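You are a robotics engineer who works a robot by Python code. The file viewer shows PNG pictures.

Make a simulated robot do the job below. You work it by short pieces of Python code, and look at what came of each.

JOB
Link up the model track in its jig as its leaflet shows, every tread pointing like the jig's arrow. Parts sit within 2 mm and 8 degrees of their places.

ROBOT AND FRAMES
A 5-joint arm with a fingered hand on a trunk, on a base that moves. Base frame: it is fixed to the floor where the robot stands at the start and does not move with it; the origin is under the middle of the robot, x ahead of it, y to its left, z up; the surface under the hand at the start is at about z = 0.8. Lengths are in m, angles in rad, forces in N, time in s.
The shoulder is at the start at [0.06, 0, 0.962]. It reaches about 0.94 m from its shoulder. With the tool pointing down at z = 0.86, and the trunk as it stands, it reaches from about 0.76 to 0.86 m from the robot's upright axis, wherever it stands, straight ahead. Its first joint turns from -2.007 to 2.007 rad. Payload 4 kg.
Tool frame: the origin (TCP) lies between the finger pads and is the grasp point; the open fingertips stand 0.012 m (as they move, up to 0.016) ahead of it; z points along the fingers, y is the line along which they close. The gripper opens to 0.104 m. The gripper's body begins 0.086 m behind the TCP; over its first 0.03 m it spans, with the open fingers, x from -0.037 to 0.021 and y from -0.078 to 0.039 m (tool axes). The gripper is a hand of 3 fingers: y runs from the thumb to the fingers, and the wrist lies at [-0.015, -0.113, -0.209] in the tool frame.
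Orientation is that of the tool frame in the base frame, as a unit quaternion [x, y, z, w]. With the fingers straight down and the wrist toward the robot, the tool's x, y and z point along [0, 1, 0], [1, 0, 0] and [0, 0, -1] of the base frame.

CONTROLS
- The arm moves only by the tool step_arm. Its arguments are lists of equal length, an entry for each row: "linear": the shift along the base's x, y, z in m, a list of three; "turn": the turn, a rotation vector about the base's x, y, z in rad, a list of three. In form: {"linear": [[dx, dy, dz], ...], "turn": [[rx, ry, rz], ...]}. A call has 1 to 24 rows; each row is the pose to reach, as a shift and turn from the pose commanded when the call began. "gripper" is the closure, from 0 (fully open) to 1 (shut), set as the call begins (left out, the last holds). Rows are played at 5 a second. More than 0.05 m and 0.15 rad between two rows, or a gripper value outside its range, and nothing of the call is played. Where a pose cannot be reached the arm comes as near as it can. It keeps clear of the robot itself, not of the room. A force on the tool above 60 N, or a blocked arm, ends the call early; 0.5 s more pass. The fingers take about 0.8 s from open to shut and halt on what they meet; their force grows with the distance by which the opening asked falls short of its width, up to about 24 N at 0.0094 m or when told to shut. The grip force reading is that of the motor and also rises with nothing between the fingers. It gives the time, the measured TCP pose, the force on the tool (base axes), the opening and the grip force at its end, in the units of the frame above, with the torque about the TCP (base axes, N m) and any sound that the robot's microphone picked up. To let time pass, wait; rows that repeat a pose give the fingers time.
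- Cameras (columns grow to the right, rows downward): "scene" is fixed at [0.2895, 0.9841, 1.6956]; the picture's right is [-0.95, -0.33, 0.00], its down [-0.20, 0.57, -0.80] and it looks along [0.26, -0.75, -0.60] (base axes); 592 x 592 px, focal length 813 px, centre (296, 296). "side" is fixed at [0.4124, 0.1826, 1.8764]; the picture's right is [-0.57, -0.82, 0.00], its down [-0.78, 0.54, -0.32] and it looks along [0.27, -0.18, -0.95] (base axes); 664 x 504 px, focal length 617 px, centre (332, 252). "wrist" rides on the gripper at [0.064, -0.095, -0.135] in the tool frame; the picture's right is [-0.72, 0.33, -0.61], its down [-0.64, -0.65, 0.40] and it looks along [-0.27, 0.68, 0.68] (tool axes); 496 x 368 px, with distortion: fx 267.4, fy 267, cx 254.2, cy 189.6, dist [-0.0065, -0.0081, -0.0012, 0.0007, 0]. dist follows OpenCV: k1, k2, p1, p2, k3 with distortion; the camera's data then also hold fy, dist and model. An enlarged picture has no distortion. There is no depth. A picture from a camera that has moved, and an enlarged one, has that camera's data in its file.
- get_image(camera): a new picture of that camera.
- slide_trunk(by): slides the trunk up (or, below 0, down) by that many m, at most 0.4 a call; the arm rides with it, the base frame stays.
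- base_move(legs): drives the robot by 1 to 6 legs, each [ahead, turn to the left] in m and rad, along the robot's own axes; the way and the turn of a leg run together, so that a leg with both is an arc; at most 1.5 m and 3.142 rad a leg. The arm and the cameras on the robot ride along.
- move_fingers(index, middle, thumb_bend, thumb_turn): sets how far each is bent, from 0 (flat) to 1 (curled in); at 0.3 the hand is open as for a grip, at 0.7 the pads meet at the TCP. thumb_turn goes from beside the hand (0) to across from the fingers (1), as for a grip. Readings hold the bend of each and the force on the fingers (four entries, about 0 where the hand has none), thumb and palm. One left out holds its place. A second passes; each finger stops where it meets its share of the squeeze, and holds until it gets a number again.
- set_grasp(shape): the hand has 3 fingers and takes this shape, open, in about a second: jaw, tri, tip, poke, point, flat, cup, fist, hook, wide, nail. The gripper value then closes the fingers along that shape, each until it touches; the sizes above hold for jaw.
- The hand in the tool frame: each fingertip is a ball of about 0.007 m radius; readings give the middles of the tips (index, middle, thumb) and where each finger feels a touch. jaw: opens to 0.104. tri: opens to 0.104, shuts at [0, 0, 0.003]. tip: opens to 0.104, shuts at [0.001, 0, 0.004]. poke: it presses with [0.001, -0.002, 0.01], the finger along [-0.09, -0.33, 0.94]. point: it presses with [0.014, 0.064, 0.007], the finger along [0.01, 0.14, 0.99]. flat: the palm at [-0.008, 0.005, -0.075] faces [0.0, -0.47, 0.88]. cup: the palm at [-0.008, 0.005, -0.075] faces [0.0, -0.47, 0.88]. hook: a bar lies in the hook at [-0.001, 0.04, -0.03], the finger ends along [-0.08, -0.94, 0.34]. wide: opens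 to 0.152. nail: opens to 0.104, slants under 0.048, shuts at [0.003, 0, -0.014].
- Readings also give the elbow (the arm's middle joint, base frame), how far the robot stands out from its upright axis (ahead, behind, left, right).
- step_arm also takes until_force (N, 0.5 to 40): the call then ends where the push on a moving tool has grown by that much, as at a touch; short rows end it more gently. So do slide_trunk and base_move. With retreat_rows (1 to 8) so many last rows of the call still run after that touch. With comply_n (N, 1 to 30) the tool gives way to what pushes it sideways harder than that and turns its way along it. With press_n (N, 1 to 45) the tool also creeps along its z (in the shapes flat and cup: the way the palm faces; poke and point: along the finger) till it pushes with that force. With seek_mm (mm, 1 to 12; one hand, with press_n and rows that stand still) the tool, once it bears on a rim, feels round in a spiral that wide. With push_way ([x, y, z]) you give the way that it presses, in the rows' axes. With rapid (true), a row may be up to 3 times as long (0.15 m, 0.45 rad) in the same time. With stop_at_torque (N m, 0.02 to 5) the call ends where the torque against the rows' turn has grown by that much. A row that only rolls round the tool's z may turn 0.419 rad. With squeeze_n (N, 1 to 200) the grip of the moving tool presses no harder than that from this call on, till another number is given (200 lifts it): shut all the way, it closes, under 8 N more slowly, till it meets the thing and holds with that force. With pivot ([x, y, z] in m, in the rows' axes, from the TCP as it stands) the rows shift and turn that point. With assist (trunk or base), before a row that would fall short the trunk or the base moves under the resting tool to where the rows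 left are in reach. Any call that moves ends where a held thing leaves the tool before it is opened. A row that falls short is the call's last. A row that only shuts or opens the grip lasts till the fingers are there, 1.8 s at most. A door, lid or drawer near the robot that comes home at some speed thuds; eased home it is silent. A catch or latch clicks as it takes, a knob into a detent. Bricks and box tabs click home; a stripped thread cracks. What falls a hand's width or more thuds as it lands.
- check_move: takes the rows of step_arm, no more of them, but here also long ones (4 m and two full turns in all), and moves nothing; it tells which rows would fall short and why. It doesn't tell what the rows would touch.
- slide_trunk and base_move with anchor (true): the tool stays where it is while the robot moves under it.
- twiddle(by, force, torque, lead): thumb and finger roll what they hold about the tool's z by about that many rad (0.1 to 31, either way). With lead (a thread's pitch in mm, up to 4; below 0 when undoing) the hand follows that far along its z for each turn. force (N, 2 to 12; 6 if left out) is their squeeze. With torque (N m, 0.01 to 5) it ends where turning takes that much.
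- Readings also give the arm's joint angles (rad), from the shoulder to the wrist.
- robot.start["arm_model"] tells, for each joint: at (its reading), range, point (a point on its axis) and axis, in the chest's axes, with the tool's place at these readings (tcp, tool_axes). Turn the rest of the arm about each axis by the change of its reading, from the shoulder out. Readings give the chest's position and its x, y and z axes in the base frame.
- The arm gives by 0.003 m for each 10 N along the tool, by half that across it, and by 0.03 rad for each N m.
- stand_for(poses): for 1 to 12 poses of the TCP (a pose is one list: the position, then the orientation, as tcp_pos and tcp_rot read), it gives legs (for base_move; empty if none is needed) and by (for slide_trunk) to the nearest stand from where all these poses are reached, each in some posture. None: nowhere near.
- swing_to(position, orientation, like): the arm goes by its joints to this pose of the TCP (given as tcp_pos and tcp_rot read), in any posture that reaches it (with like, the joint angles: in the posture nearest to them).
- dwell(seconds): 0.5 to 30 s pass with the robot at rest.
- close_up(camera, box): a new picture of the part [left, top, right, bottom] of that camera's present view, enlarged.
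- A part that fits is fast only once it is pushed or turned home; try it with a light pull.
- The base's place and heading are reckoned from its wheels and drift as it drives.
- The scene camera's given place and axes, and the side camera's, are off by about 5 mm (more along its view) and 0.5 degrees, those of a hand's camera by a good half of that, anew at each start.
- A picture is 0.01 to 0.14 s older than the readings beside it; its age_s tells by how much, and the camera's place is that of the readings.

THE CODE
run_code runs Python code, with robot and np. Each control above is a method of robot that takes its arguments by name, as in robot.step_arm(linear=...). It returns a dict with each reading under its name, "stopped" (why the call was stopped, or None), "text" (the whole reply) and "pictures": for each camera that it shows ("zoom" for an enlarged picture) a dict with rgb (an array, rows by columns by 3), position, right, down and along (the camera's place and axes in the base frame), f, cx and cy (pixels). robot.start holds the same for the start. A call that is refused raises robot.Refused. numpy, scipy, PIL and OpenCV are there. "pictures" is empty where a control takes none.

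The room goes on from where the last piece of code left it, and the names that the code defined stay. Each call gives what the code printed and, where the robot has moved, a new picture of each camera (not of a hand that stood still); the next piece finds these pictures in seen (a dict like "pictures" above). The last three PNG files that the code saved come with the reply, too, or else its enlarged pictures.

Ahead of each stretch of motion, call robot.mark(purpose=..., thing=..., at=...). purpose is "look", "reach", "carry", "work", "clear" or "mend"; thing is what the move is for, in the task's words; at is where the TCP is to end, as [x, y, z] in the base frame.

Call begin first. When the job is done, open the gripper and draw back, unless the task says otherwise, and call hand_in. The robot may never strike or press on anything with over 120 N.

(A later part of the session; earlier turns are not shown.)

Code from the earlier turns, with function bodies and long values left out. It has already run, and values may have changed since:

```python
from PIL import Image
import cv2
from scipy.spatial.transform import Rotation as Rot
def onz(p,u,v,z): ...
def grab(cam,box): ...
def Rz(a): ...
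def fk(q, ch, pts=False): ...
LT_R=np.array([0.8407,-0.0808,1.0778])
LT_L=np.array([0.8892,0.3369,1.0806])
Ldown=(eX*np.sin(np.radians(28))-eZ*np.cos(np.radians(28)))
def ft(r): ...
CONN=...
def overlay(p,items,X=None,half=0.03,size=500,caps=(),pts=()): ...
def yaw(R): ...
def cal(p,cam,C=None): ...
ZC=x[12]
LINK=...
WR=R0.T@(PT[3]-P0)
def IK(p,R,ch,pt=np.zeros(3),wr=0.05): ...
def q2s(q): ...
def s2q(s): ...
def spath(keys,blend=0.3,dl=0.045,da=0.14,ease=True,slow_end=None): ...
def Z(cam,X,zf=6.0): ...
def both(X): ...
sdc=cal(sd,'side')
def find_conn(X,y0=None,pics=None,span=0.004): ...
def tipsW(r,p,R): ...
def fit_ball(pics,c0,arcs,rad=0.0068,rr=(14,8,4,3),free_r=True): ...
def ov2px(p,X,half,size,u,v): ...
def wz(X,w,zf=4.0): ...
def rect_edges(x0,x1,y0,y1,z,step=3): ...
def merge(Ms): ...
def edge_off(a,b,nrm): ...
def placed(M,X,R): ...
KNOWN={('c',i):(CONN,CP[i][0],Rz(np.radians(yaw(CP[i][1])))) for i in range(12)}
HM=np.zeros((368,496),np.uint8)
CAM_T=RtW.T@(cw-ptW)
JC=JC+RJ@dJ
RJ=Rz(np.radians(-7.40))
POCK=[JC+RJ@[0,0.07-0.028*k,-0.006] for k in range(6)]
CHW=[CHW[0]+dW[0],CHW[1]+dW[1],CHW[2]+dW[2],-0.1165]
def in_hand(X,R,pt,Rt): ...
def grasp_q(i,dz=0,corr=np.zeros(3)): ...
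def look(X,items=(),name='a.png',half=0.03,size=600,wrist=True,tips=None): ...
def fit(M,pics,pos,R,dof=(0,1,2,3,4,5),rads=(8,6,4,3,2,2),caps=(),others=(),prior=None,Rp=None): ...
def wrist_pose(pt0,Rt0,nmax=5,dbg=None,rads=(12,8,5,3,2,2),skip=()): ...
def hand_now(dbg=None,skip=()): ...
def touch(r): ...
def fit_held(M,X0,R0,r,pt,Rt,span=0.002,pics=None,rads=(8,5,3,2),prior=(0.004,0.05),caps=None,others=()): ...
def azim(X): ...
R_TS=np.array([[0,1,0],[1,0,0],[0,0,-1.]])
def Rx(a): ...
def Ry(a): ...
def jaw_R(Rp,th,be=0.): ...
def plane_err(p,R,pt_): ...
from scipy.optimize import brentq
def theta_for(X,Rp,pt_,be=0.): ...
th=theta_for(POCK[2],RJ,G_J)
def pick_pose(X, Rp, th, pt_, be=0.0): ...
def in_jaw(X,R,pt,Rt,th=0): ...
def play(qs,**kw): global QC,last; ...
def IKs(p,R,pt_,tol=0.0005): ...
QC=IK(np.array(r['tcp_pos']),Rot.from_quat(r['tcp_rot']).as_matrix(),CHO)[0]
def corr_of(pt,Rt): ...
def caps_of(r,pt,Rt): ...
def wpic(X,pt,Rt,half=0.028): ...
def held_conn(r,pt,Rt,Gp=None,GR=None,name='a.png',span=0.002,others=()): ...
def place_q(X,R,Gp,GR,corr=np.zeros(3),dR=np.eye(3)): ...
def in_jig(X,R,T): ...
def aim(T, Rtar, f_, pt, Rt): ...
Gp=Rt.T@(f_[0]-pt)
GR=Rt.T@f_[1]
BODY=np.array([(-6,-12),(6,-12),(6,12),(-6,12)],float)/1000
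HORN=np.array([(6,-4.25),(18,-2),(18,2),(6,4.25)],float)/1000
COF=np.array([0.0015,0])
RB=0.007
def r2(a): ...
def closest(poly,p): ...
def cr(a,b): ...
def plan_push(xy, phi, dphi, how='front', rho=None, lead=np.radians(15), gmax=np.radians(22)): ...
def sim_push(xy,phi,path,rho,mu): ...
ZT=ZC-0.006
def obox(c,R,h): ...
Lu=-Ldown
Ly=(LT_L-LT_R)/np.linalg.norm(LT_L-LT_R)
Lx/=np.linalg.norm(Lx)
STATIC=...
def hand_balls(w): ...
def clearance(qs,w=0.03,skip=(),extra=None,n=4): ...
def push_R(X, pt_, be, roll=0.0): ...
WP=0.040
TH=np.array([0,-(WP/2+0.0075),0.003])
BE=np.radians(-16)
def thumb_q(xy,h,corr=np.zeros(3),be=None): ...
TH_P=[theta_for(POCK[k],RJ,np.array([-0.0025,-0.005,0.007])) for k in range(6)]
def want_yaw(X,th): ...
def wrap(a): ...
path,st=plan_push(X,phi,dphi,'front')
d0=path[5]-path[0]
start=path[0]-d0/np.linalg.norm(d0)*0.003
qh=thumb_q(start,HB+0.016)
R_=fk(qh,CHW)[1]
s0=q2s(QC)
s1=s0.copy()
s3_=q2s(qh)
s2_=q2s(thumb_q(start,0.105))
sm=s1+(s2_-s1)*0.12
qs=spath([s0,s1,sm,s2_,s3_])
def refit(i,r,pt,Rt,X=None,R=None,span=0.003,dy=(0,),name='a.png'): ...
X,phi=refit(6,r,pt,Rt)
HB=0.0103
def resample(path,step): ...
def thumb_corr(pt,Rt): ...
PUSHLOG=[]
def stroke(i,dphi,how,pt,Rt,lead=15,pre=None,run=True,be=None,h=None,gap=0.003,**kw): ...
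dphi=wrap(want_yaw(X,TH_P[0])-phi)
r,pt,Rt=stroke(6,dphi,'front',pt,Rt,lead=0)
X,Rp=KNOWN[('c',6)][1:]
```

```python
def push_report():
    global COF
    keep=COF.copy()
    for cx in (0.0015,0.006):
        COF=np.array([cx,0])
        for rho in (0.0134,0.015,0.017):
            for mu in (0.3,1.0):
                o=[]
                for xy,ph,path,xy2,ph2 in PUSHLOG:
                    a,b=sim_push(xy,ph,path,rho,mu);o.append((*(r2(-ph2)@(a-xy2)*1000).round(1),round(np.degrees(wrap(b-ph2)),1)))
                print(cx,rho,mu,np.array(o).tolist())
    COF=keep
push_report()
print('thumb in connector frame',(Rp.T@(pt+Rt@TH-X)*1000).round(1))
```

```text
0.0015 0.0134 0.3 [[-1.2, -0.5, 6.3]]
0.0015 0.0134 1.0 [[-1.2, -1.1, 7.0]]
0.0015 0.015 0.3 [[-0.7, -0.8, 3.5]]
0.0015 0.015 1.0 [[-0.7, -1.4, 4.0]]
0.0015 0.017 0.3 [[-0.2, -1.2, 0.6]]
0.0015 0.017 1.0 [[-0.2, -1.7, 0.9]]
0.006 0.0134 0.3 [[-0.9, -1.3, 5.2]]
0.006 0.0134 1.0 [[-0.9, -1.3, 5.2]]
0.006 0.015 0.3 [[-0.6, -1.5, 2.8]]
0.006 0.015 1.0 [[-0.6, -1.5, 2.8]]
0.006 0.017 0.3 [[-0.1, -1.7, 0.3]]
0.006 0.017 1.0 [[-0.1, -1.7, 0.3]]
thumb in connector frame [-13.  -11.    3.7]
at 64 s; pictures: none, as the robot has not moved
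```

```python
RHO=0.017
def plan_push(xy,phi,dphi,how='front',rho=None,lead=np.radians(15),gmax=np.radians(22),ball=None):
    rho=rho or RHO;s=np.sign(dphi);xy=np.array(xy[:2],float);poly=BODY if how=='front' else HORN
    if ball is not None:
        pl=r2(-phi)@(np.array(ball[:2])-xy);d,c=closest(poly,pl);n=(c-pl)/d
    elif how=='front': c=np.array([-0.006,-s*0.012]);n=r2(s*lead)@np.array([1.,0])
    else: c=np.array([0.018,-s*0.002]);n=r2(s*(np.pi/2+np.radians(10.6)+lead))@np.array([1.,0])
    p=xy+r2(phi)@(c-n*RB);path=[p.copy()];st=[(xy.copy(),phi)];ph0=phi
    while abs(phi-ph0)<abs(dphi) and len(path)<900:
        pl=r2(-phi)@(p-xy);d,c=closest(poly,pl);n=(c-pl)/d;cc=c-COF
        want=s*np.array([-cc[1],cc[0]]);g=np.clip(np.arctan2(cr(n,want),n@want),-gmax,gmax);f=r2(g)@n
        k=0.0001;v=f*k;w=cr(cc,f)/rho**2*k;vp=v+w*np.array([-cc[1],cc[0]])
        p=p+r2(phi)@vp;cof=xy+r2(phi)@(COF+v);phi+=w;xy=cof-r2(phi)@COF
        path.append(p.copy());st.append((xy.copy(),phi))
    return np.array(path),st
def stroke(i,dphi,how,pt,Rt,lead=15,run=True,be=None,h=None,gap=0.003,cont=False,**kw):
    X,Rp=KNOWN[('c',i)][1:];phi=np.radians(yaw(Rp));h=h or HB
    now=pt+Rt@TH;corr=thumb_corr(pt,Rt);hn=now[2]-ZT
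    path,st=plan_push(X,phi,dphi,how,lead=np.radians(lead),ball=now if cont else None,**kw);d0=path[5]-path[0];d0/=np.linalg.norm(d0)
    if cont: start=path[0];app=[]
    elif hn>h+0.006: start=path[0]-d0*gap;app=[(*start,h+0.008),(*start,h)]
    else: start=path[0]-d0*0.0015;app=[(*((now[:2]+start)/2-d0*0.0015),h),(*start,h)]
    P3=np.array(app+[(*p_,h) for p_ in resample(np.vstack([start,path]),0.006)])
    qs=[thumb_q(p_[:2],p_[2],corr,be) for p_ in P3];clearance(qs,WP,skip=[('c',i)]);print('planned end',st[-1][0].round(4),round(np.degrees(st[-1][1]),1))
    if not run: return
    robot.mark(purpose='work',thing='connector',at=fk(qs[-1],CHW)[0].tolist())
    r=play(qs);pt,Rt=hand_now(skip=[('c',i)])
    X2,ph2=refit(i,r,pt,Rt,np.r_[st[-1][0],ZC],Rz(st[-1][1]),dy=(-12,0,12));end=(pt+Rt@TH)
    print('thumb off plan',((end-P3[-1]-[0,0,ZT])*1000).round(1),'turned',round(np.degrees(wrap(ph2-phi)),1),'of',round(np.degrees(dphi),1),'thumb in part',(Rz(-ph2)@(end-X2)*1000).round(1))
    PUSHLOG.append((X[:2],phi,np.vstack([start,path])+(end[:2]-path[-1]),X2[:2],ph2));return r,pt,Rt
def todo(i,k):
    X,Rp=KNOWN[('c',i)][1:];d=wrap(want_yaw(X,TH_P[k])-np.radians(yaw(Rp)));print('left to turn',round(np.degrees(d),1));return d
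r,pt,Rt=stroke(6,todo(6,0),'front',pt,Rt,cont=True);todo(6,0)
```

```text
left to turn 10.0
clearance [('table', 1.8, 1), (('c', 7), 21.1, 1), (('c', 4), 49.7, 1), ('rimB', 55.5, 2)] of 2
planned end [ 0.8714 -0.1889] -32.5
t 64.2 rows 2 meas-cmd mm [ 1.2 -0.1 -0.9] mrad [-1. -4. -2.] F [0.5, 0.3, 0.5] fing [0.0, 0.0, 0.1, 0.0, 0.3, 0.0]
hand - model mm [ 1.69 -1.39 -0.1 ] mrad [0.3 0.5 1.2] {'n': 527, 'inl': 0.92, 'med': 0.23, 'used': [('c', 7), ('c', 9)]}
conn 6 [ 0.8721 -0.1879  0.8201] yaw -34.2 {'n': 472, 'inl': 0.82, 'med': 0.4} off guess [0.7 1.  0. ] -1.7
thumb off plan [-0.1  0.  -0.5] turned 8.4 of 10.0 thumb in part [-12.9 -11.4   3.8]
left to turn 1.4
at 64 s; pictures: scene, wrist, side, a.png
```

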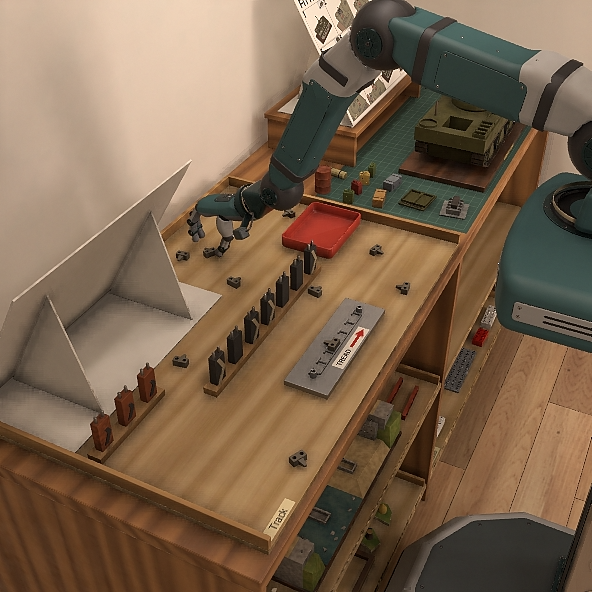

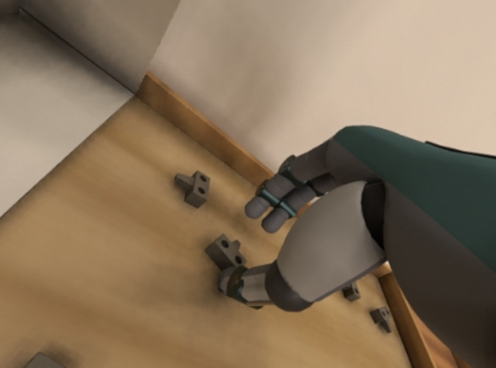

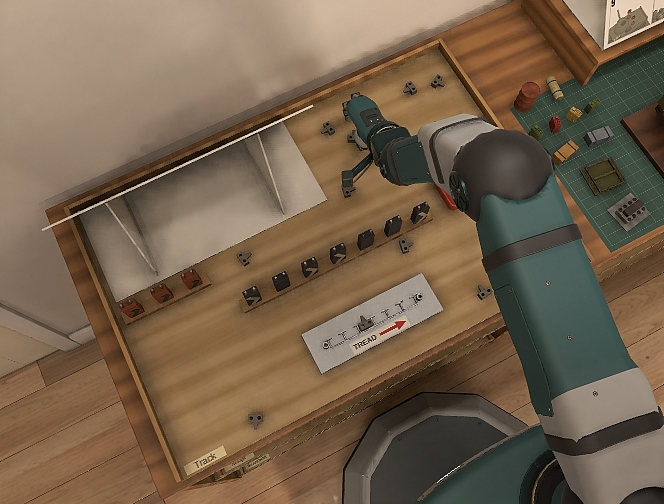

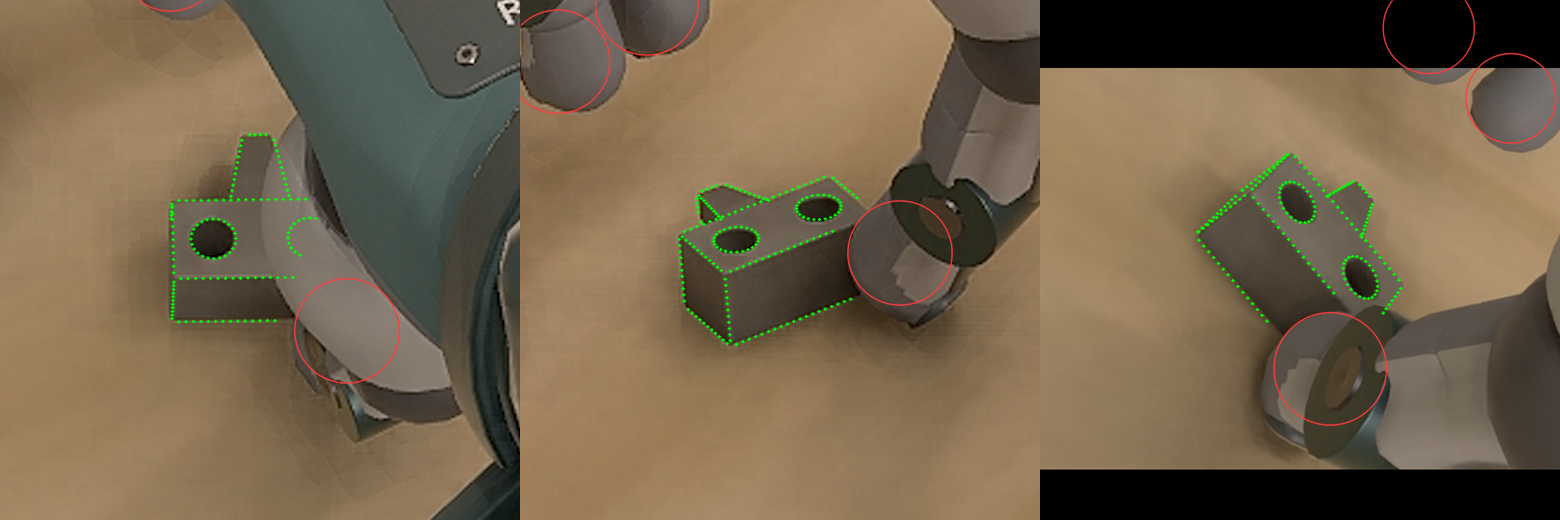

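```python
HB=0.0107
G_J=np.array([-0.0025,-0.005,0.0073])
def grasp(i,thk,pt,Rt,via=0.009,far=None):
    global th
    X,Rp=KNOWN[('c',i)][1:];tp=theta_for(X,Rp,G_J);th=thk+np.clip((tp-thk)/2,-0.04,0.04)
    Rg,dy=pick_pose(X,Rp,th,G_J);print('tilt',round(np.degrees(th),1),'for',round(np.degrees(thk),1),'mismatch',round(dy,1))
    corr=corr_of(pt,Rt);qg=IKs(X-corr,Rg,G_J);qv=IKs(X-corr+[0,0,via]-Rp[:,0]*0.001,Rg,G_J)
    keys=[q2s(QC)]+(far or [])+[q2s(qv),q2s(qg)]
    qs=spath(keys,blend=0.2);clearance(qs,0.034,skip=[('c',i)])
    robot.mark(purpose='reach',thing='connector',at=(X-Rg@G_J).tolist())
    r=play(qs,gripper=0.70,squeeze_n=10);touch(r)
    pt,Rt=hand_now(skip=[('c',i)]);refit(i,r,pt,Rt,span=0.001);in_jaw(*KNOWN[('c',i)][1:],pt,Rt,th);return r,pt,Rt
def close_on(i):
    r=play([QC.copy(),QC.copy()],gripper=1.0);touch(r);print(r['grip_width'],r['grasp_force'])
    pt,Rt=hand_now(skip=[('c',i)]);f_=held_conn(r,pt,Rt,GR=R_TS@Rx(-th),name='b.png');return r,pt,Rt,f_
r,pt,Rt=grasp(6,TH_P[0],pt,Rt)
e=Rt.T@(KNOWN[('c',6)][1]-pt)-G_J
if abs(e[0])<0.0015 and abs(e[2])<0.0012 and max(r['finger forces'])<2: r,pt,Rt,f_=close_on(6)
```

```text
tilt 13.1 for 12.5 mismatch 0.7
clearance [('table', -0.1, 5), (('c', 7), 22.3, 5), ('board', 44.2, 4), (('c', 4), 55.3, 5)] of 5
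t 65.7 rows 5 meas-cmd mm [ 2.4 -1.9  0.6] mrad [-0. -3. -5.] F [0.1, 0.5, 3.7] fing [0.1, 3.1, 0.0, 0.0, 0.1, 0.1]
touch [None, [-0.0152, 0.0191, 0.0111], None]
hand - model mm [ 2.31 -2.56  0.72] mrad [ 0.1  0.3 -0.3] {'n': 238, 'inl': 0.96, 'med': 0.24, 'used': [('c', 7)]}
conn 6 [ 0.8741 -0.1877  0.8201] yaw -30.2 {'n': 308, 'inl': 0.64, 'med': 0.53} off guess [1.9 0.2 0. ] 4.0
part in jaw [-0.86 -4.69  8.53] yaw,pitch,roll [ 3.3 -0.  -0. ]
at 66 s; pictures: scene, wrist, side, a.png
```

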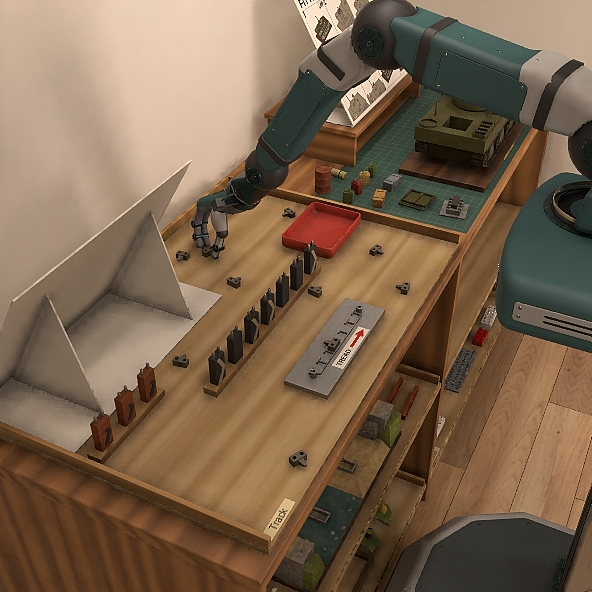

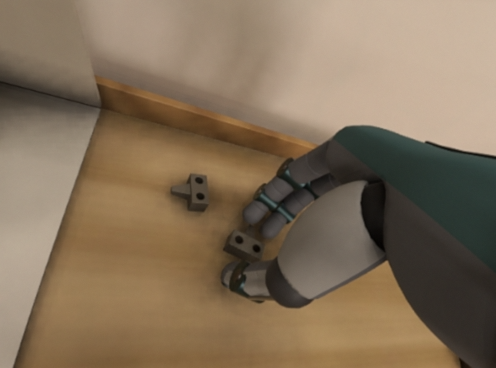

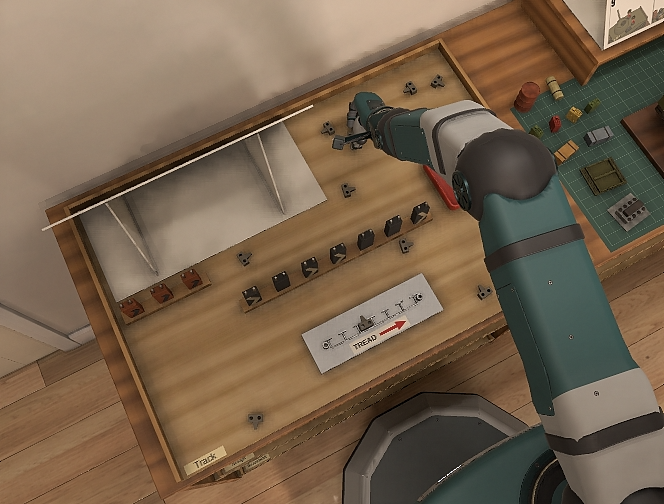

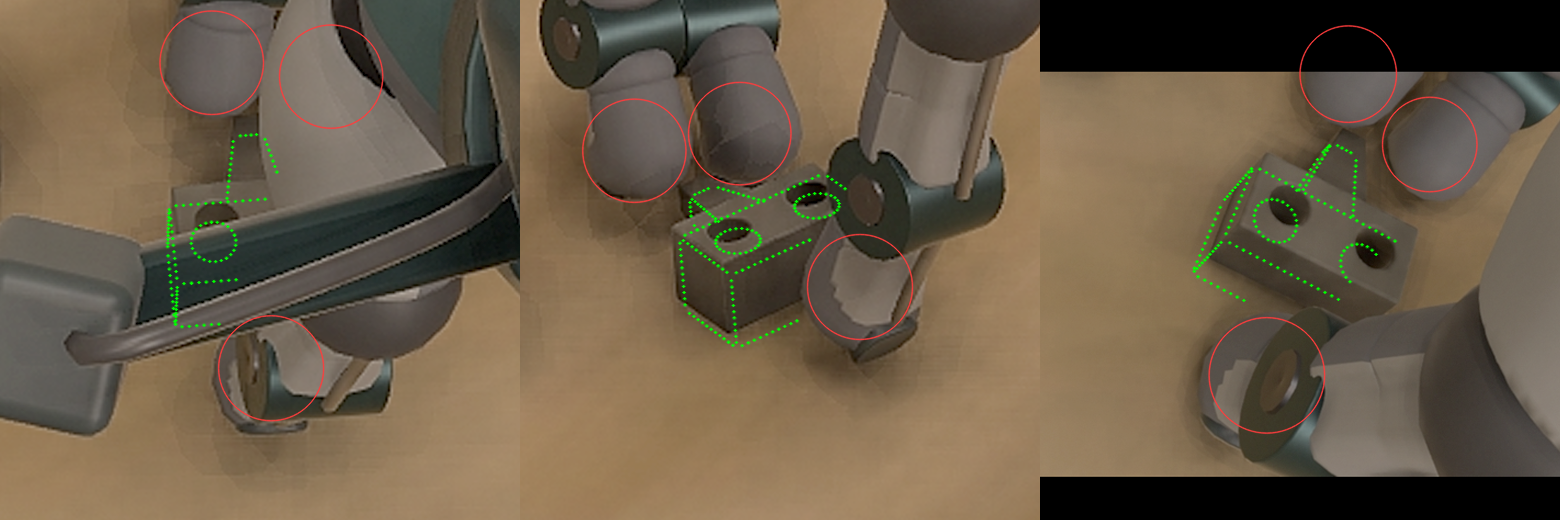

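```python
X,Rp=KNOWN[('c',6)][1:]
refit(6,r,pt,Rt,X+Rp[:,0]*0.003,Rp,span=0.0015,dy=(-4,0,4));in_jaw(*KNOWN[('c',6)][1:],pt,Rt,th);todo(6,0)
```

```text
conn 6 [ 0.8764 -0.19    0.8201] yaw -29.1 {'n': 452, 'inl': 0.85, 'med': 0.38} off guess [-0.3 -0.8  0. ] 1.1
part in jaw [-1.47 -1.47  8.38] yaw,pitch,roll [ 4.4 -0.  -0. ]
left to turn -3.8
at 66 s; pictures: a.png
```

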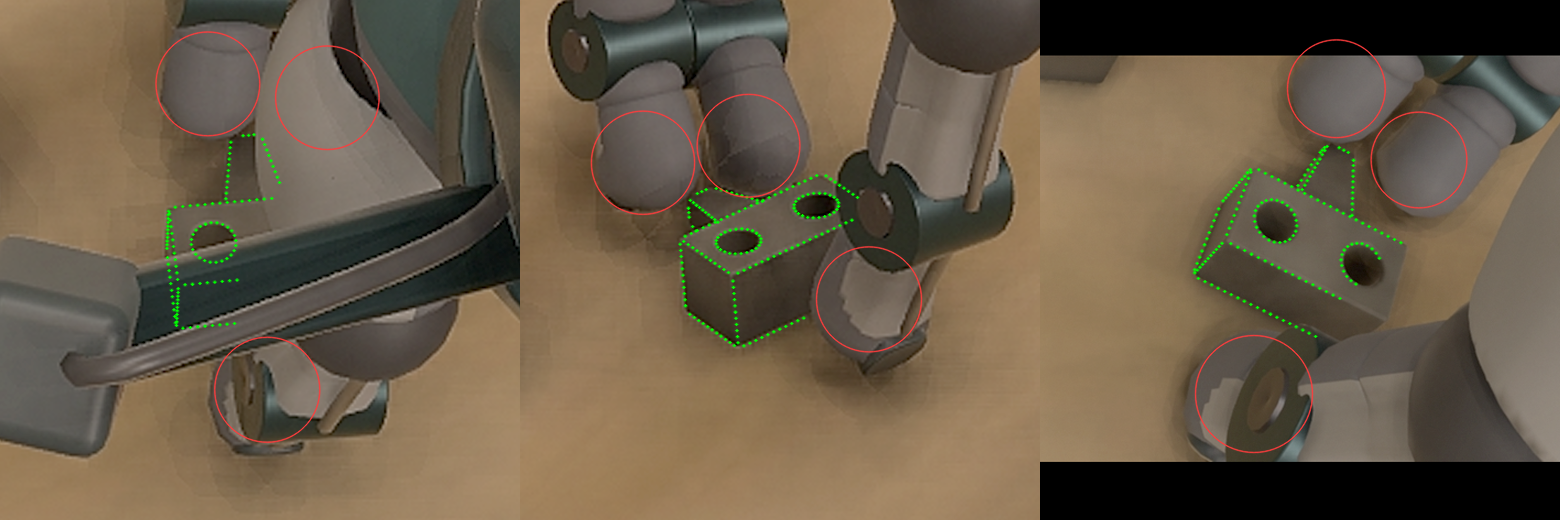

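```python
X,Rp=KNOWN[('c',6)][1:];Gt=np.array([-0.0025,-0.003,0.0081]);th=theta_for(X,Rp,Gt);print(np.degrees(th))
qg=IKs(X-corr_of(pt,Rt)+[0,0,0.0005],jaw_R(Rp,th),Gt)
r=play([qg]);touch(r)
pt,Rt=hand_now(skip=[('c',6)]);in_jaw(X,Rp,pt,Rt,th)
r,pt,Rt,f_=close_on(6)
```

```text
9.630658612108268
t 66.5 rows 1 meas-cmd mm [ 1.2 -2.1 -0.9] mrad [-2.  3.  1.] F [-1.3, 0.3, 2.0] fing [0.0, 1.5, 0.0, 0.0, 0.0, 0.1]
touch [None, [-0.0153, 0.0213, 0.0122], None]
hand - model mm [ 0.91 -2.63 -0.19] mrad [-0.1  0.5  0.4] {'n': 238, 'inl': 0.91, 'med': 0.2, 'used': [('c', 7)]}
part in jaw [-1.69 -1.81  7.82] yaw,pitch,roll [-0.1 -0.  -0.1]
t 68.0 rows 2 meas-cmd mm [ 2.1 -0.7 -0.2] mrad [-3.  0.  0.] F [0.3, -0.3, 2.6] fing [2.0, 2.3, 0.0, 0.0, 2.2, 0.1]
touch [[0.0036, 0.0043, 0.0061], [-0.0097, 0.0024, 0.0076], [0.0008, -0.0124, 0.0036]]
0.0038 7.3
hand - model mm [ 1.68 -2.34  0.85] mrad [-0.   0.5  0.3] {'n': 237, 'inl': 0.94, 'med': 0.21, 'used': [('c', 7)]}
{'n': 240, 'inl': 0.75, 'med': 0.43} world ypr [-32.4   2.3  -0.8] z 0.8208
part in jaw [-2.09 -6.84  8.15] yaw,pitch,roll [-3.3  2.3 -0.9]
at 68 s; pictures: scene, wrist, side, b.png
```

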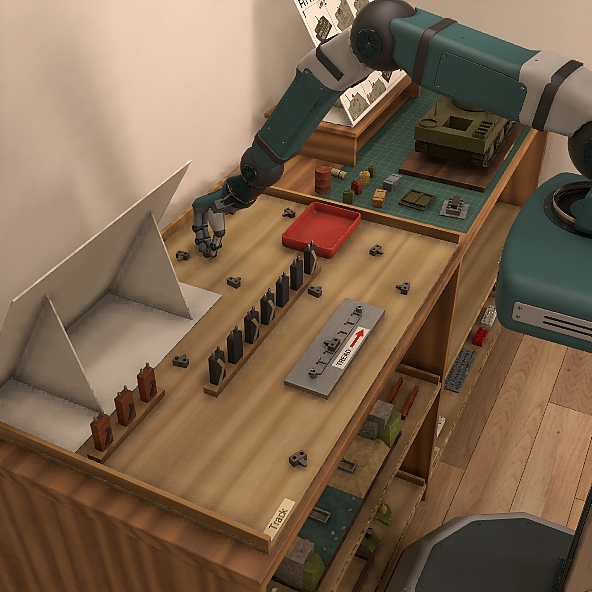

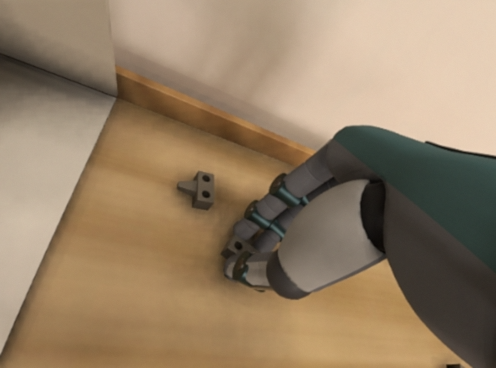

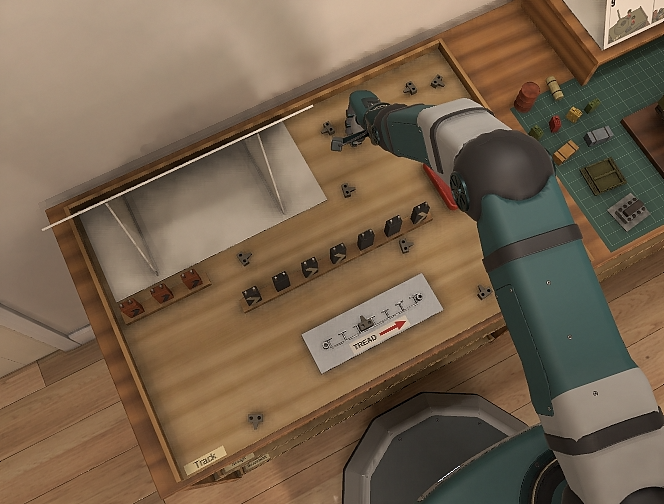

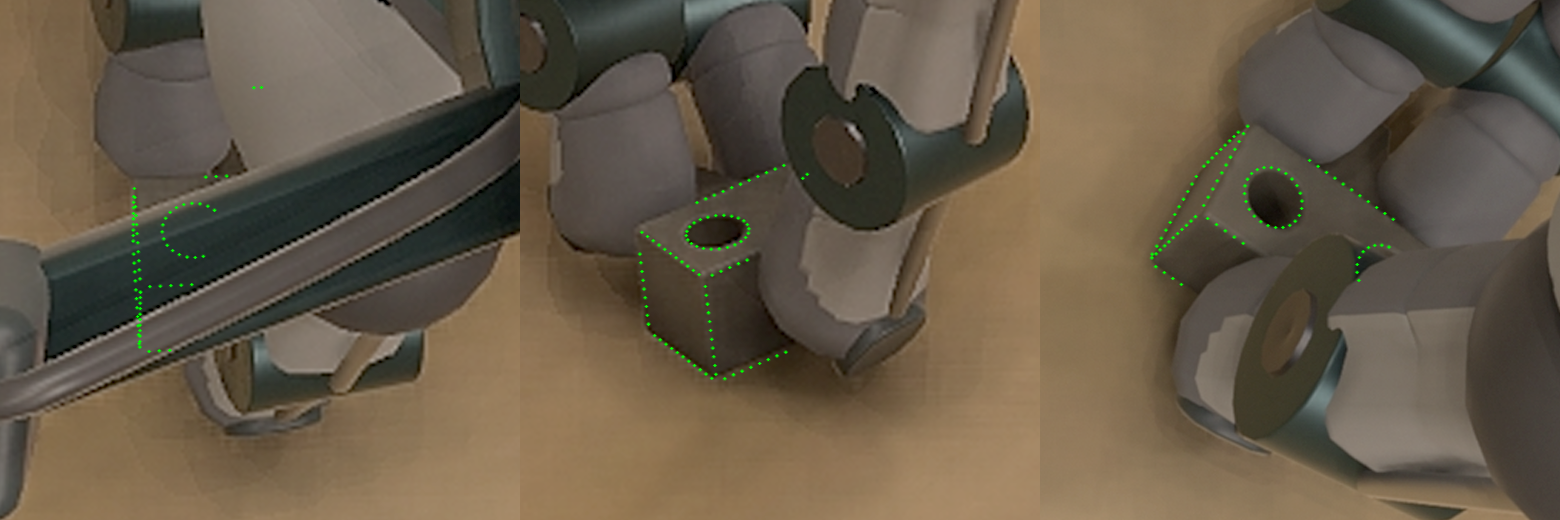

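```python
r=robot.dwell(seconds=0.5);last=r;ft(r);touch(r)
CJ=np.array([0.0034,0.0009,-0.0006])   # hand minus model at the jig
def lifted(s,dz): s=s.copy();s[2]+=dz;return s
def over_path(qh,zc,Gp,zback=None):
    # from here up to the carrying height zc of the part, across, and down to qh
    s0=q2s(QC);sh=q2s(qh);z0=(fk(QC,CHW)[0]+fk(QC,CHW)[1]@Gp)[2];zh=(fk(qh,CHW)[0]+fk(qh,CHW)[1]@Gp)[2]
    a=lifted(s0,zc-z0);b=lifted(sh,zc-zh);return s0,a,b,sh
def carry(i,T,Rtar,f_,pt,Rt,hover,zc,corr=None,fa=0.25,fb=0.85,extra=None):
    global Gp,GR
    Gp=Rt.T@(f_[0]-pt);GR=Rt.T@f_[1];KNOWN.pop(i,None)
    qh=place_q(T+[0,0,hover],Rtar,Gp,GR,CJ if corr is None else corr)
    s0,a,b,sh=over_path(qh,zc,Gp);up=min(0.025,(a-s0)[2]);dn=min(0.012,(b-sh)[2])
    keys=[s0,lifted(s0,up),a+(b-a)*fa,a+(b-a)*fb,lifted(sh,dn),sh]
    qs=spath(keys,blend=0.45);res=clearance(qs,0.012,extra=extra or [(Gp+GR@[0,s*0.006,0],0.0085) for s in (1,-1)],n=6)
    return qs
qs=carry(('c',6),POCK[0],RJ,f_,pt,Rt,0.010,0.915);print([fk(q,CHW)[0].round(3) for q in qs],max(q[2] for q in qs))
```

```text
bend [0.7, 0.7, 0.64, 1.0] forces [6.2, 7.7, 0.0, 0.0, 9.2, 0.0] None 68.5
[[  6.2   7.7   4.1   6.2   3.7   7.9]
 [-11.4   6.5   4.3 -11.4   2.6   7.3]
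 [  1.1 -15.6   2.5   1.1 -14.   -7.4]]
touch [[0.0043, 0.0052, 0.005], [-0.0099, 0.004, 0.0059], [0.0002, -0.0102, 0.0032]]
clearance [('table', 5.7, 1), ('jig', 8.1, 14), (('l', 3), 16.9, 8), (('l', 2), 17.7, 8), (('c', 7), 18.8, 1), (('p', 2), 27.7, 14)] of 14
[array([ 0.877, -0.188,  0.845]), array([ 0.865, -0.168,  0.868]), array([ 0.844, -0.138,  0.892]), array([ 0.82 , -0.107,  0.914]), array([ 0.791, -0.075,  0.923]), array([ 0.76 , -0.045,  0.923]), array([ 0.726, -0.017,  0.923]), array([0.689, 0.009, 0.924]), array([0.651, 0.031, 0.923]), array([0.614, 0.048, 0.908]), array([0.592, 0.057, 0.885]), array([0.579, 0.061, 0.87 ]), array([0.573, 0.063, 0.859]), array([0.573, 0.063, 0.851])] 2.4686268705351755
at 69 s; pictures: scene, wrist, side
```

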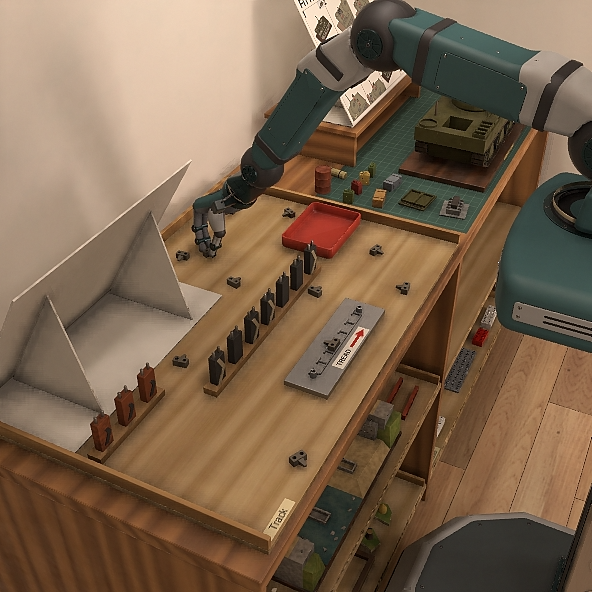

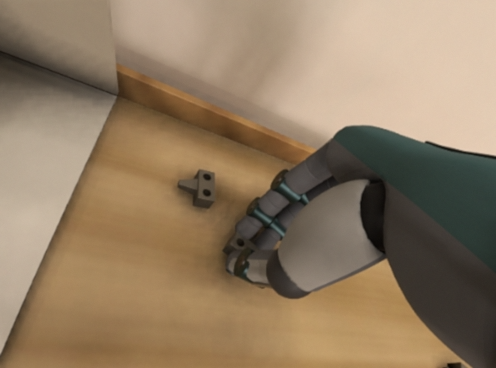

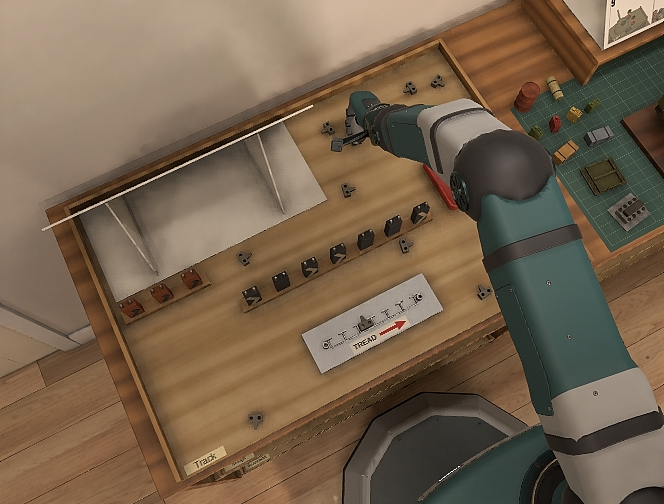

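```python
HM[:]=0;cv2.fillPoly(HM,[np.array([(226,222),(262,172),(335,120),(496,140),(496,368),(460,368),(385,270),(300,315),(255,310),(214,285),(216,250)])],1)
robot.mark(purpose='carry',thing='connector',at=(POCK[0]-fk(qs[-1],CHW)[1]@Gp).tolist())
r=play(qs);touch(r)
pt,Rt=hand_now();f_=held_conn(r,pt,Rt,Gp,GR,span=0.0015);in_jig(f_[0],f_[1],POCK[0])
```

```text
t 71.7 rows 14 meas-cmd mm [ 0.2 -0.3 -2.1] mrad [ 2.  1. -6.] F [-0.2, 0.1, 0.2] fing [6.2, 4.6, 0.1, 0.1, 9.7, 0.1]
touch [[0.0062, 0.003, 0.0041], [-0.011, 0.0019, 0.0041], [-0.0002, -0.0097, 0.0031]]
hand - model mm [ 4.09  0.58 -1.81] mrad [-0.3  0.3 -4.6] {'n': 1544, 'inl': 0.93, 'med': 0.21, 'used': [('j', 0.05), ('l', 0), ('j', 0.1), ('l', 1), ('c', 5)]}
{'n': 272, 'inl': 0.67, 'med': 0.48} world ypr [-7.5  0.8  2.3] z 0.8432
part in jaw [-1.8  -5.66  5.93] yaw,pitch,roll [-3.2  3.   1.3]
off target (jig axes) mm [ 1.81 -0.26 11.07] ypr [-0.1  0.8  2.3]
at 72 s; pictures: scene, wrist, side, a.png
```

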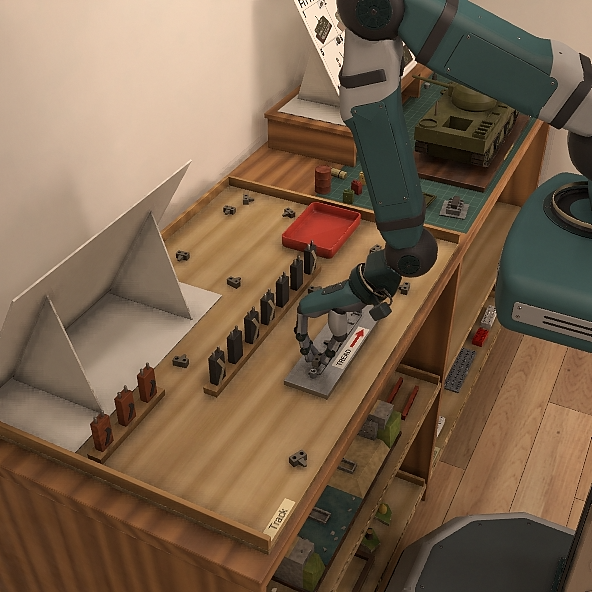

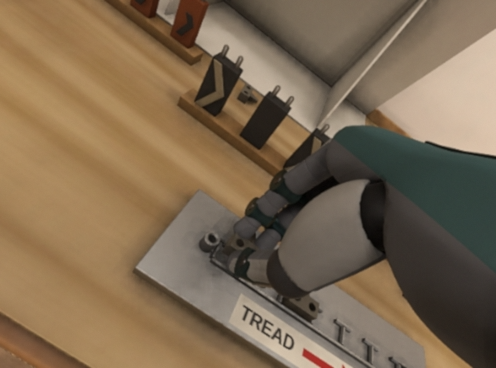

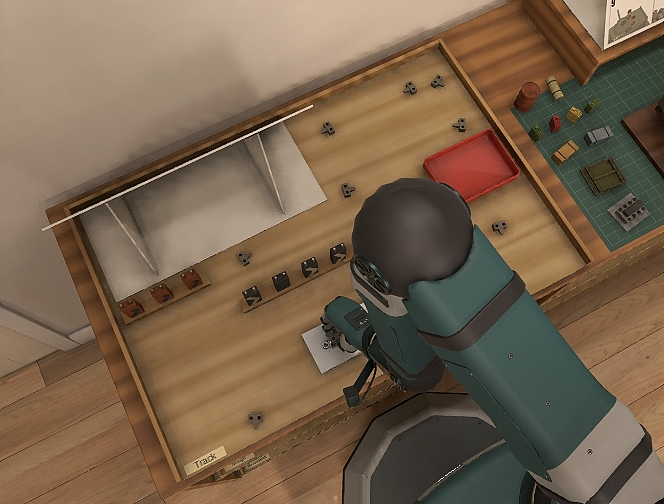

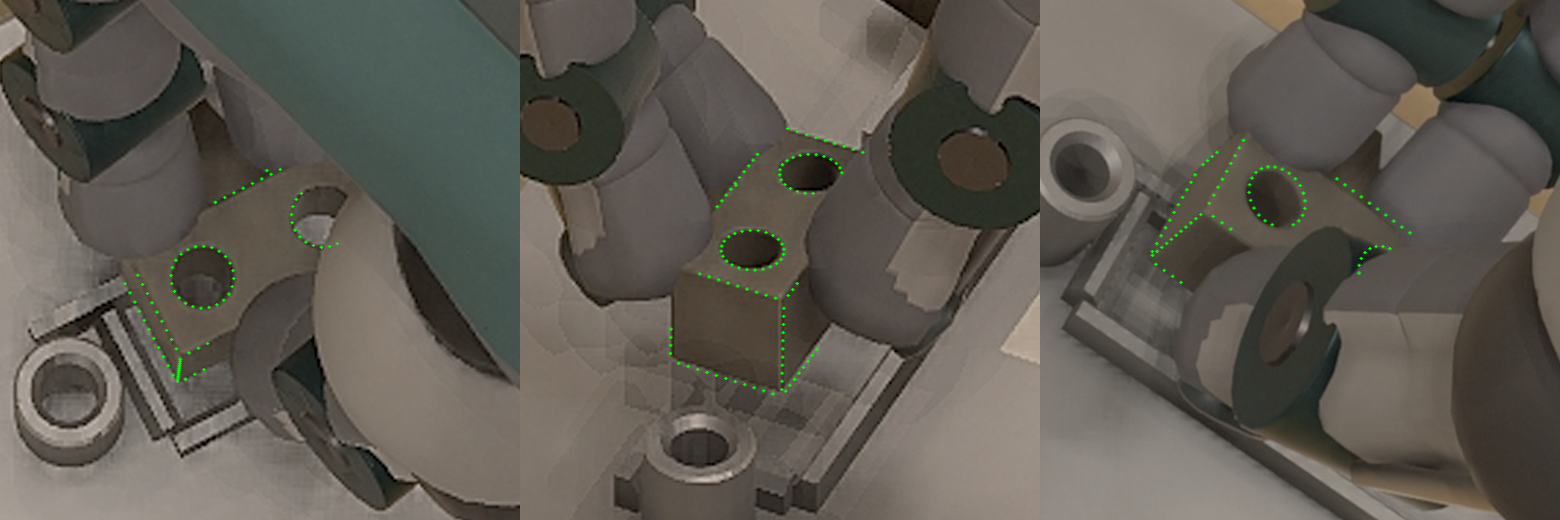

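```python
def refine(M,f_,r,pt,Rt,others=(),half=0.028):
    pics=both(f_[0])+[wpic(f_[0],pt,Rt,half)];caps=caps_of(r,pt,Rt);best=None;rng=np.random.default_rng(1)
    for k in range(7):
        g=fit(M,pics,f_[0]+rng.normal(size=3)*0.0007*(k>0),Rot.from_rotvec(rng.normal(size=3)*0.02*(k>0)).as_matrix()@f_[1],rads=(5,3,2,2),caps=caps,others=others,prior=(0.004,0.08))
        if best is None or g[2]['inl']*g[2]['n']>best[2]['inl']*best[2]['n']:best=g
    print('refined',best[2]);return best,pics
g,pics=refine(CONN,f_,r,pt,Rt);in_jig(g[0],g[1],POCK[0]);in_jaw(g[0],g[1],pt,Rt,th)
g2=fit(CONN,pics[:2],g[0],g[1],rads=(4,3,2,2),caps=caps_of(r,pt,Rt));print(g2[2]);in_jig(g2[0],g2[1],POCK[0])
Image.fromarray(np.hstack([overlay(p,[(CONN,g[0],g[1])],half=0.02,size=560,caps=caps_of(r,pt,Rt)) for p in pics])).save('a.png')
```

```text
refined {'n': 275, 'inl': 0.74, 'med': 0.48}
off target (jig axes) mm [ 1.73 -0.2  11.16] ypr [-0.1  1.1  2.1]
part in jaw [-1.72 -5.73  5.85] yaw,pitch,roll [-3.3  3.3  1.2]
{'n': 189, 'inl': 0.79, 'med': 0.43}
off target (jig axes) mm [ 1.81 -0.34 11.05] ypr [-0.2  1.5  2.5]
at 72 s; pictures: a.png
```

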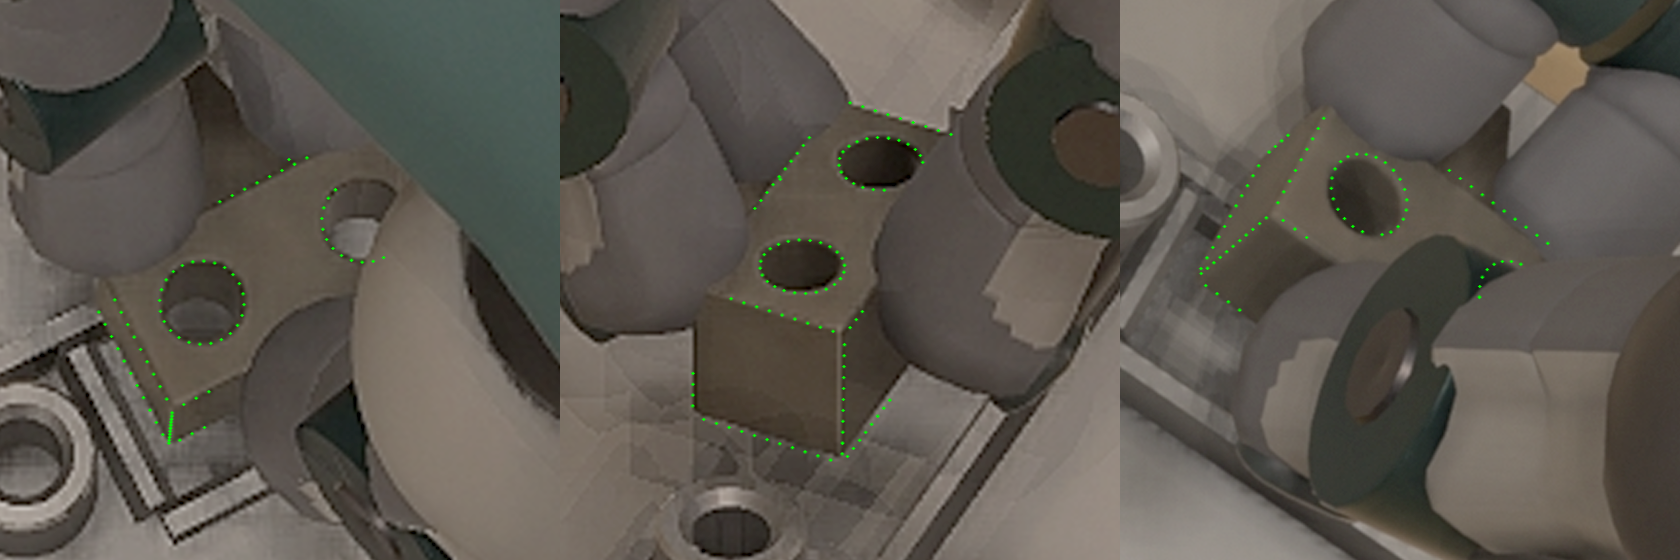

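```python
def lower(T,Rtar,f_,pt,Rt,z1,z2,n=2):
    q1=aim(T+[0,0,z1],Rtar,f_,pt,Rt);q2=aim(T+[0,0,z2],Rtar,f_,pt,Rt)
    r=play([q1]+[q1+(q2-q1)*t for t in np.linspace(0,1,n+1)[1:]]);touch(r);return r
f_=g;Gp=Rt.T@(f_[0]-pt);GR=Rt.T@f_[1]
r=lower(POCK[0],RJ,f_,pt,Rt,0.0065,0.0008)
pt,Rt=hand_now();f_=held_conn(r,pt,Rt,Gp,GR,span=0.001);in_jig(f_[0],f_[1],POCK[0])
```

```text
t 72.6 rows 3 meas-cmd mm [ 1.3 -0.9 -0.3] mrad [-1.  2. -2.] F [-0.9, -0.7, 3.2] fing [5.9, 7.0, 0.0, 0.0, 10.4, 0.1]
touch [[0.0064, 0.0033, 0.0036], [-0.0107, 0.0025, 0.0062], [0.0008, -0.0097, 0.0031]]
hand - model mm [ 4.79  0.81 -0.63] mrad [-2.5  2.8 -1.9] {'n': 1454, 'inl': 0.93, 'med': 0.22, 'used': [('j', 0.1), ('l', 0), ('l', 1), ('c', 5)]}
{'n': 280, 'inl': 0.83, 'med': 0.37} world ypr [-8.1  1.6  0.1] z 0.8334
part in jaw [-1.91 -6.21  6.49] yaw,pitch,roll [-5.3  4.4 -0.1]
off target (jig axes) mm [0.22 0.11 1.28] ypr [-0.7  1.6  0.1]
at 73 s; pictures: scene, wrist, side, a.png
```

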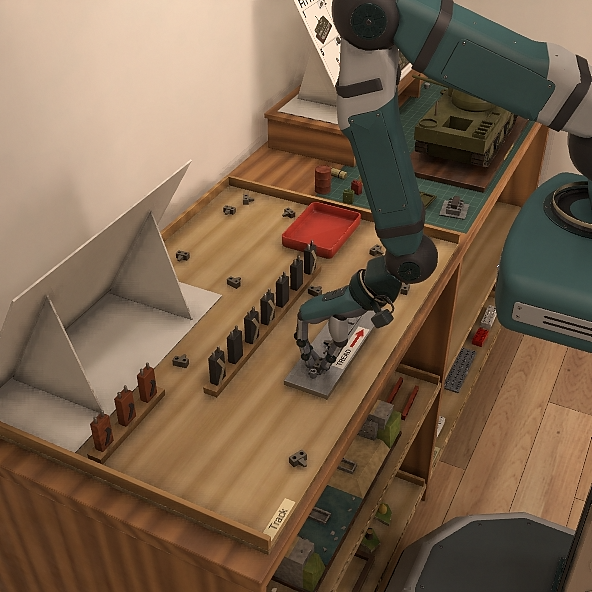

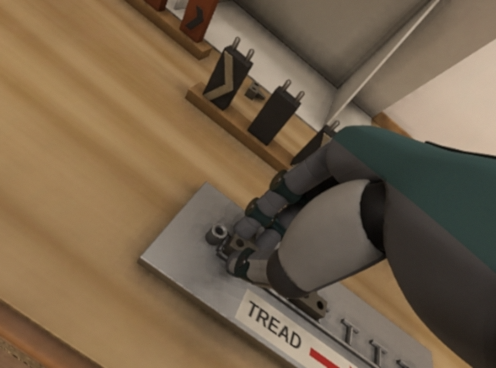

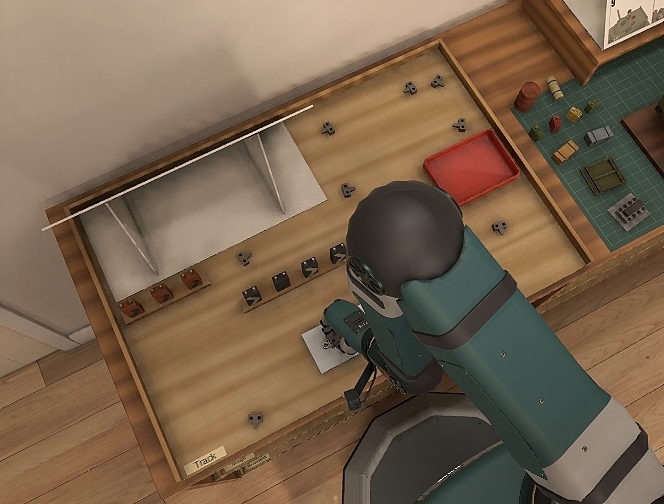

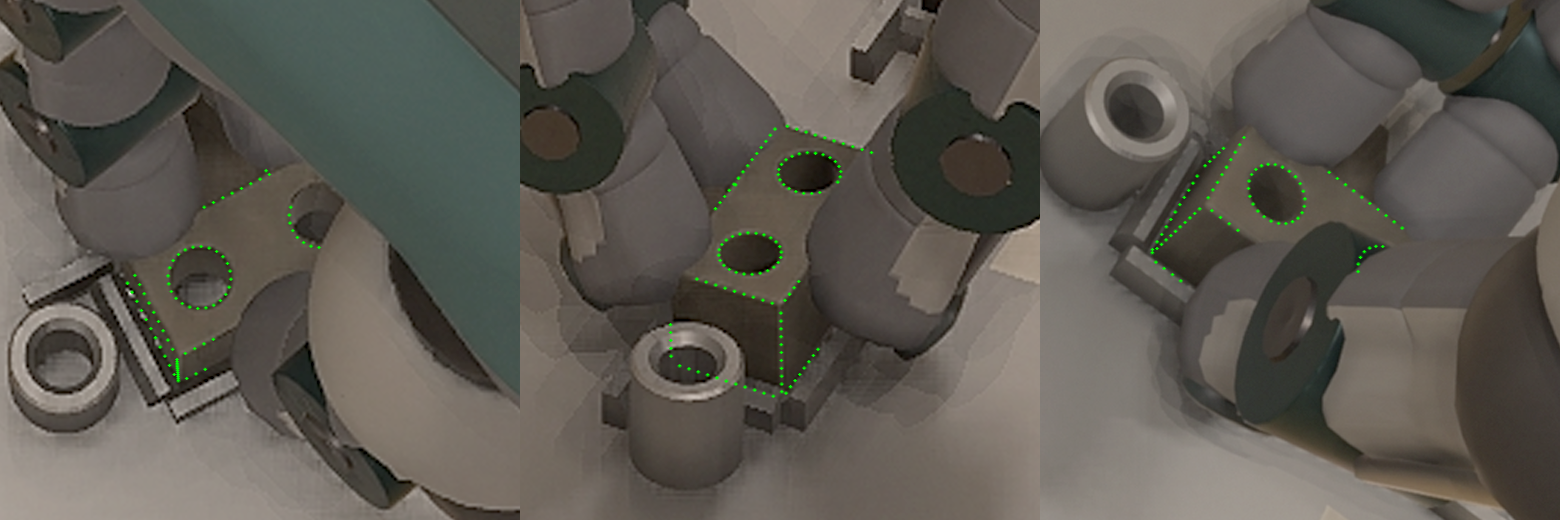

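```python
WP=0.034;TH=np.array([0,-(WP/2+0.0075),0.003]);BE=np.radians(-18);GO=1-WP/0.104
def release(key,T,M=CONN,Rt_=None):
    robot.mark(purpose='clear',thing='connector' if M is CONN else 'link',at=(np.array(last['tcp_pos'])+[0,0,0.03]).tolist())
    r=play([QC.copy()],gripper=GO);touch(r);pt,Rt=hand_now()
    pics=both(T)+[wpic(T,pt,Rt)];caps=caps_of(r,pt,Rt)
    f_=fit(M,pics,T,RJ,rads=(8,5,3,2,2),caps=caps,others=[v for v in KNOWN.values() if np.linalg.norm(v[1]-T)<0.07]);print(f_[2]);in_jig(f_[0],f_[1],T);KNOWN[key]=(M,f_[0],f_[1])
    Image.fromarray(np.hstack([overlay(p,[(M,f_[0],f_[1])],half=0.025 if M is CONN else 0.045,size=520,caps=caps) for p in pics])).save('a.png');return r,pt,Rt
r,pt,Rt=release(('p',0),POCK[0])
for u,v in [(442,39),(590,262)]: print(onz(sdc,u,v,ZT+0.02))
pa=cal(grab('side',[400,25,510,108]),'side');pb=cal(grab('scene',[205,160,305,260]),'scene')
Image.fromarray(pa['rgb']).save('b.png');Image.fromarray(pb['rgb']).save('c.png')
```

```text
t 73.9 rows 1 meas-cmd mm [ 1.7  0.9 -1. ] mrad [-1.  2. -4.] F [0.6, 0.8, 0.1] fing [0.1, 0.1, 0.0, 0.1, 0.0, 0.0]
hand - model mm [ 4.4   0.92 -1.37] mrad [-2.3  3.9 -1.9] {'n': 1455, 'inl': 0.93, 'med': 0.23, 'used': [('j', 0.1), ('l', 0), ('l', 1), ('c', 5)]}
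{'n': 539, 'inl': 0.79, 'med': 0.33}
off target (jig axes) mm [-0.22  0.3   0.04] ypr [-0.3 -0.4  0.2]
[ 0.948  -0.4597  0.8341]
[ 0.4274 -0.382   0.8341]
at 74 s; pictures: scene, wrist, side, a.png, b.png, c.png
```

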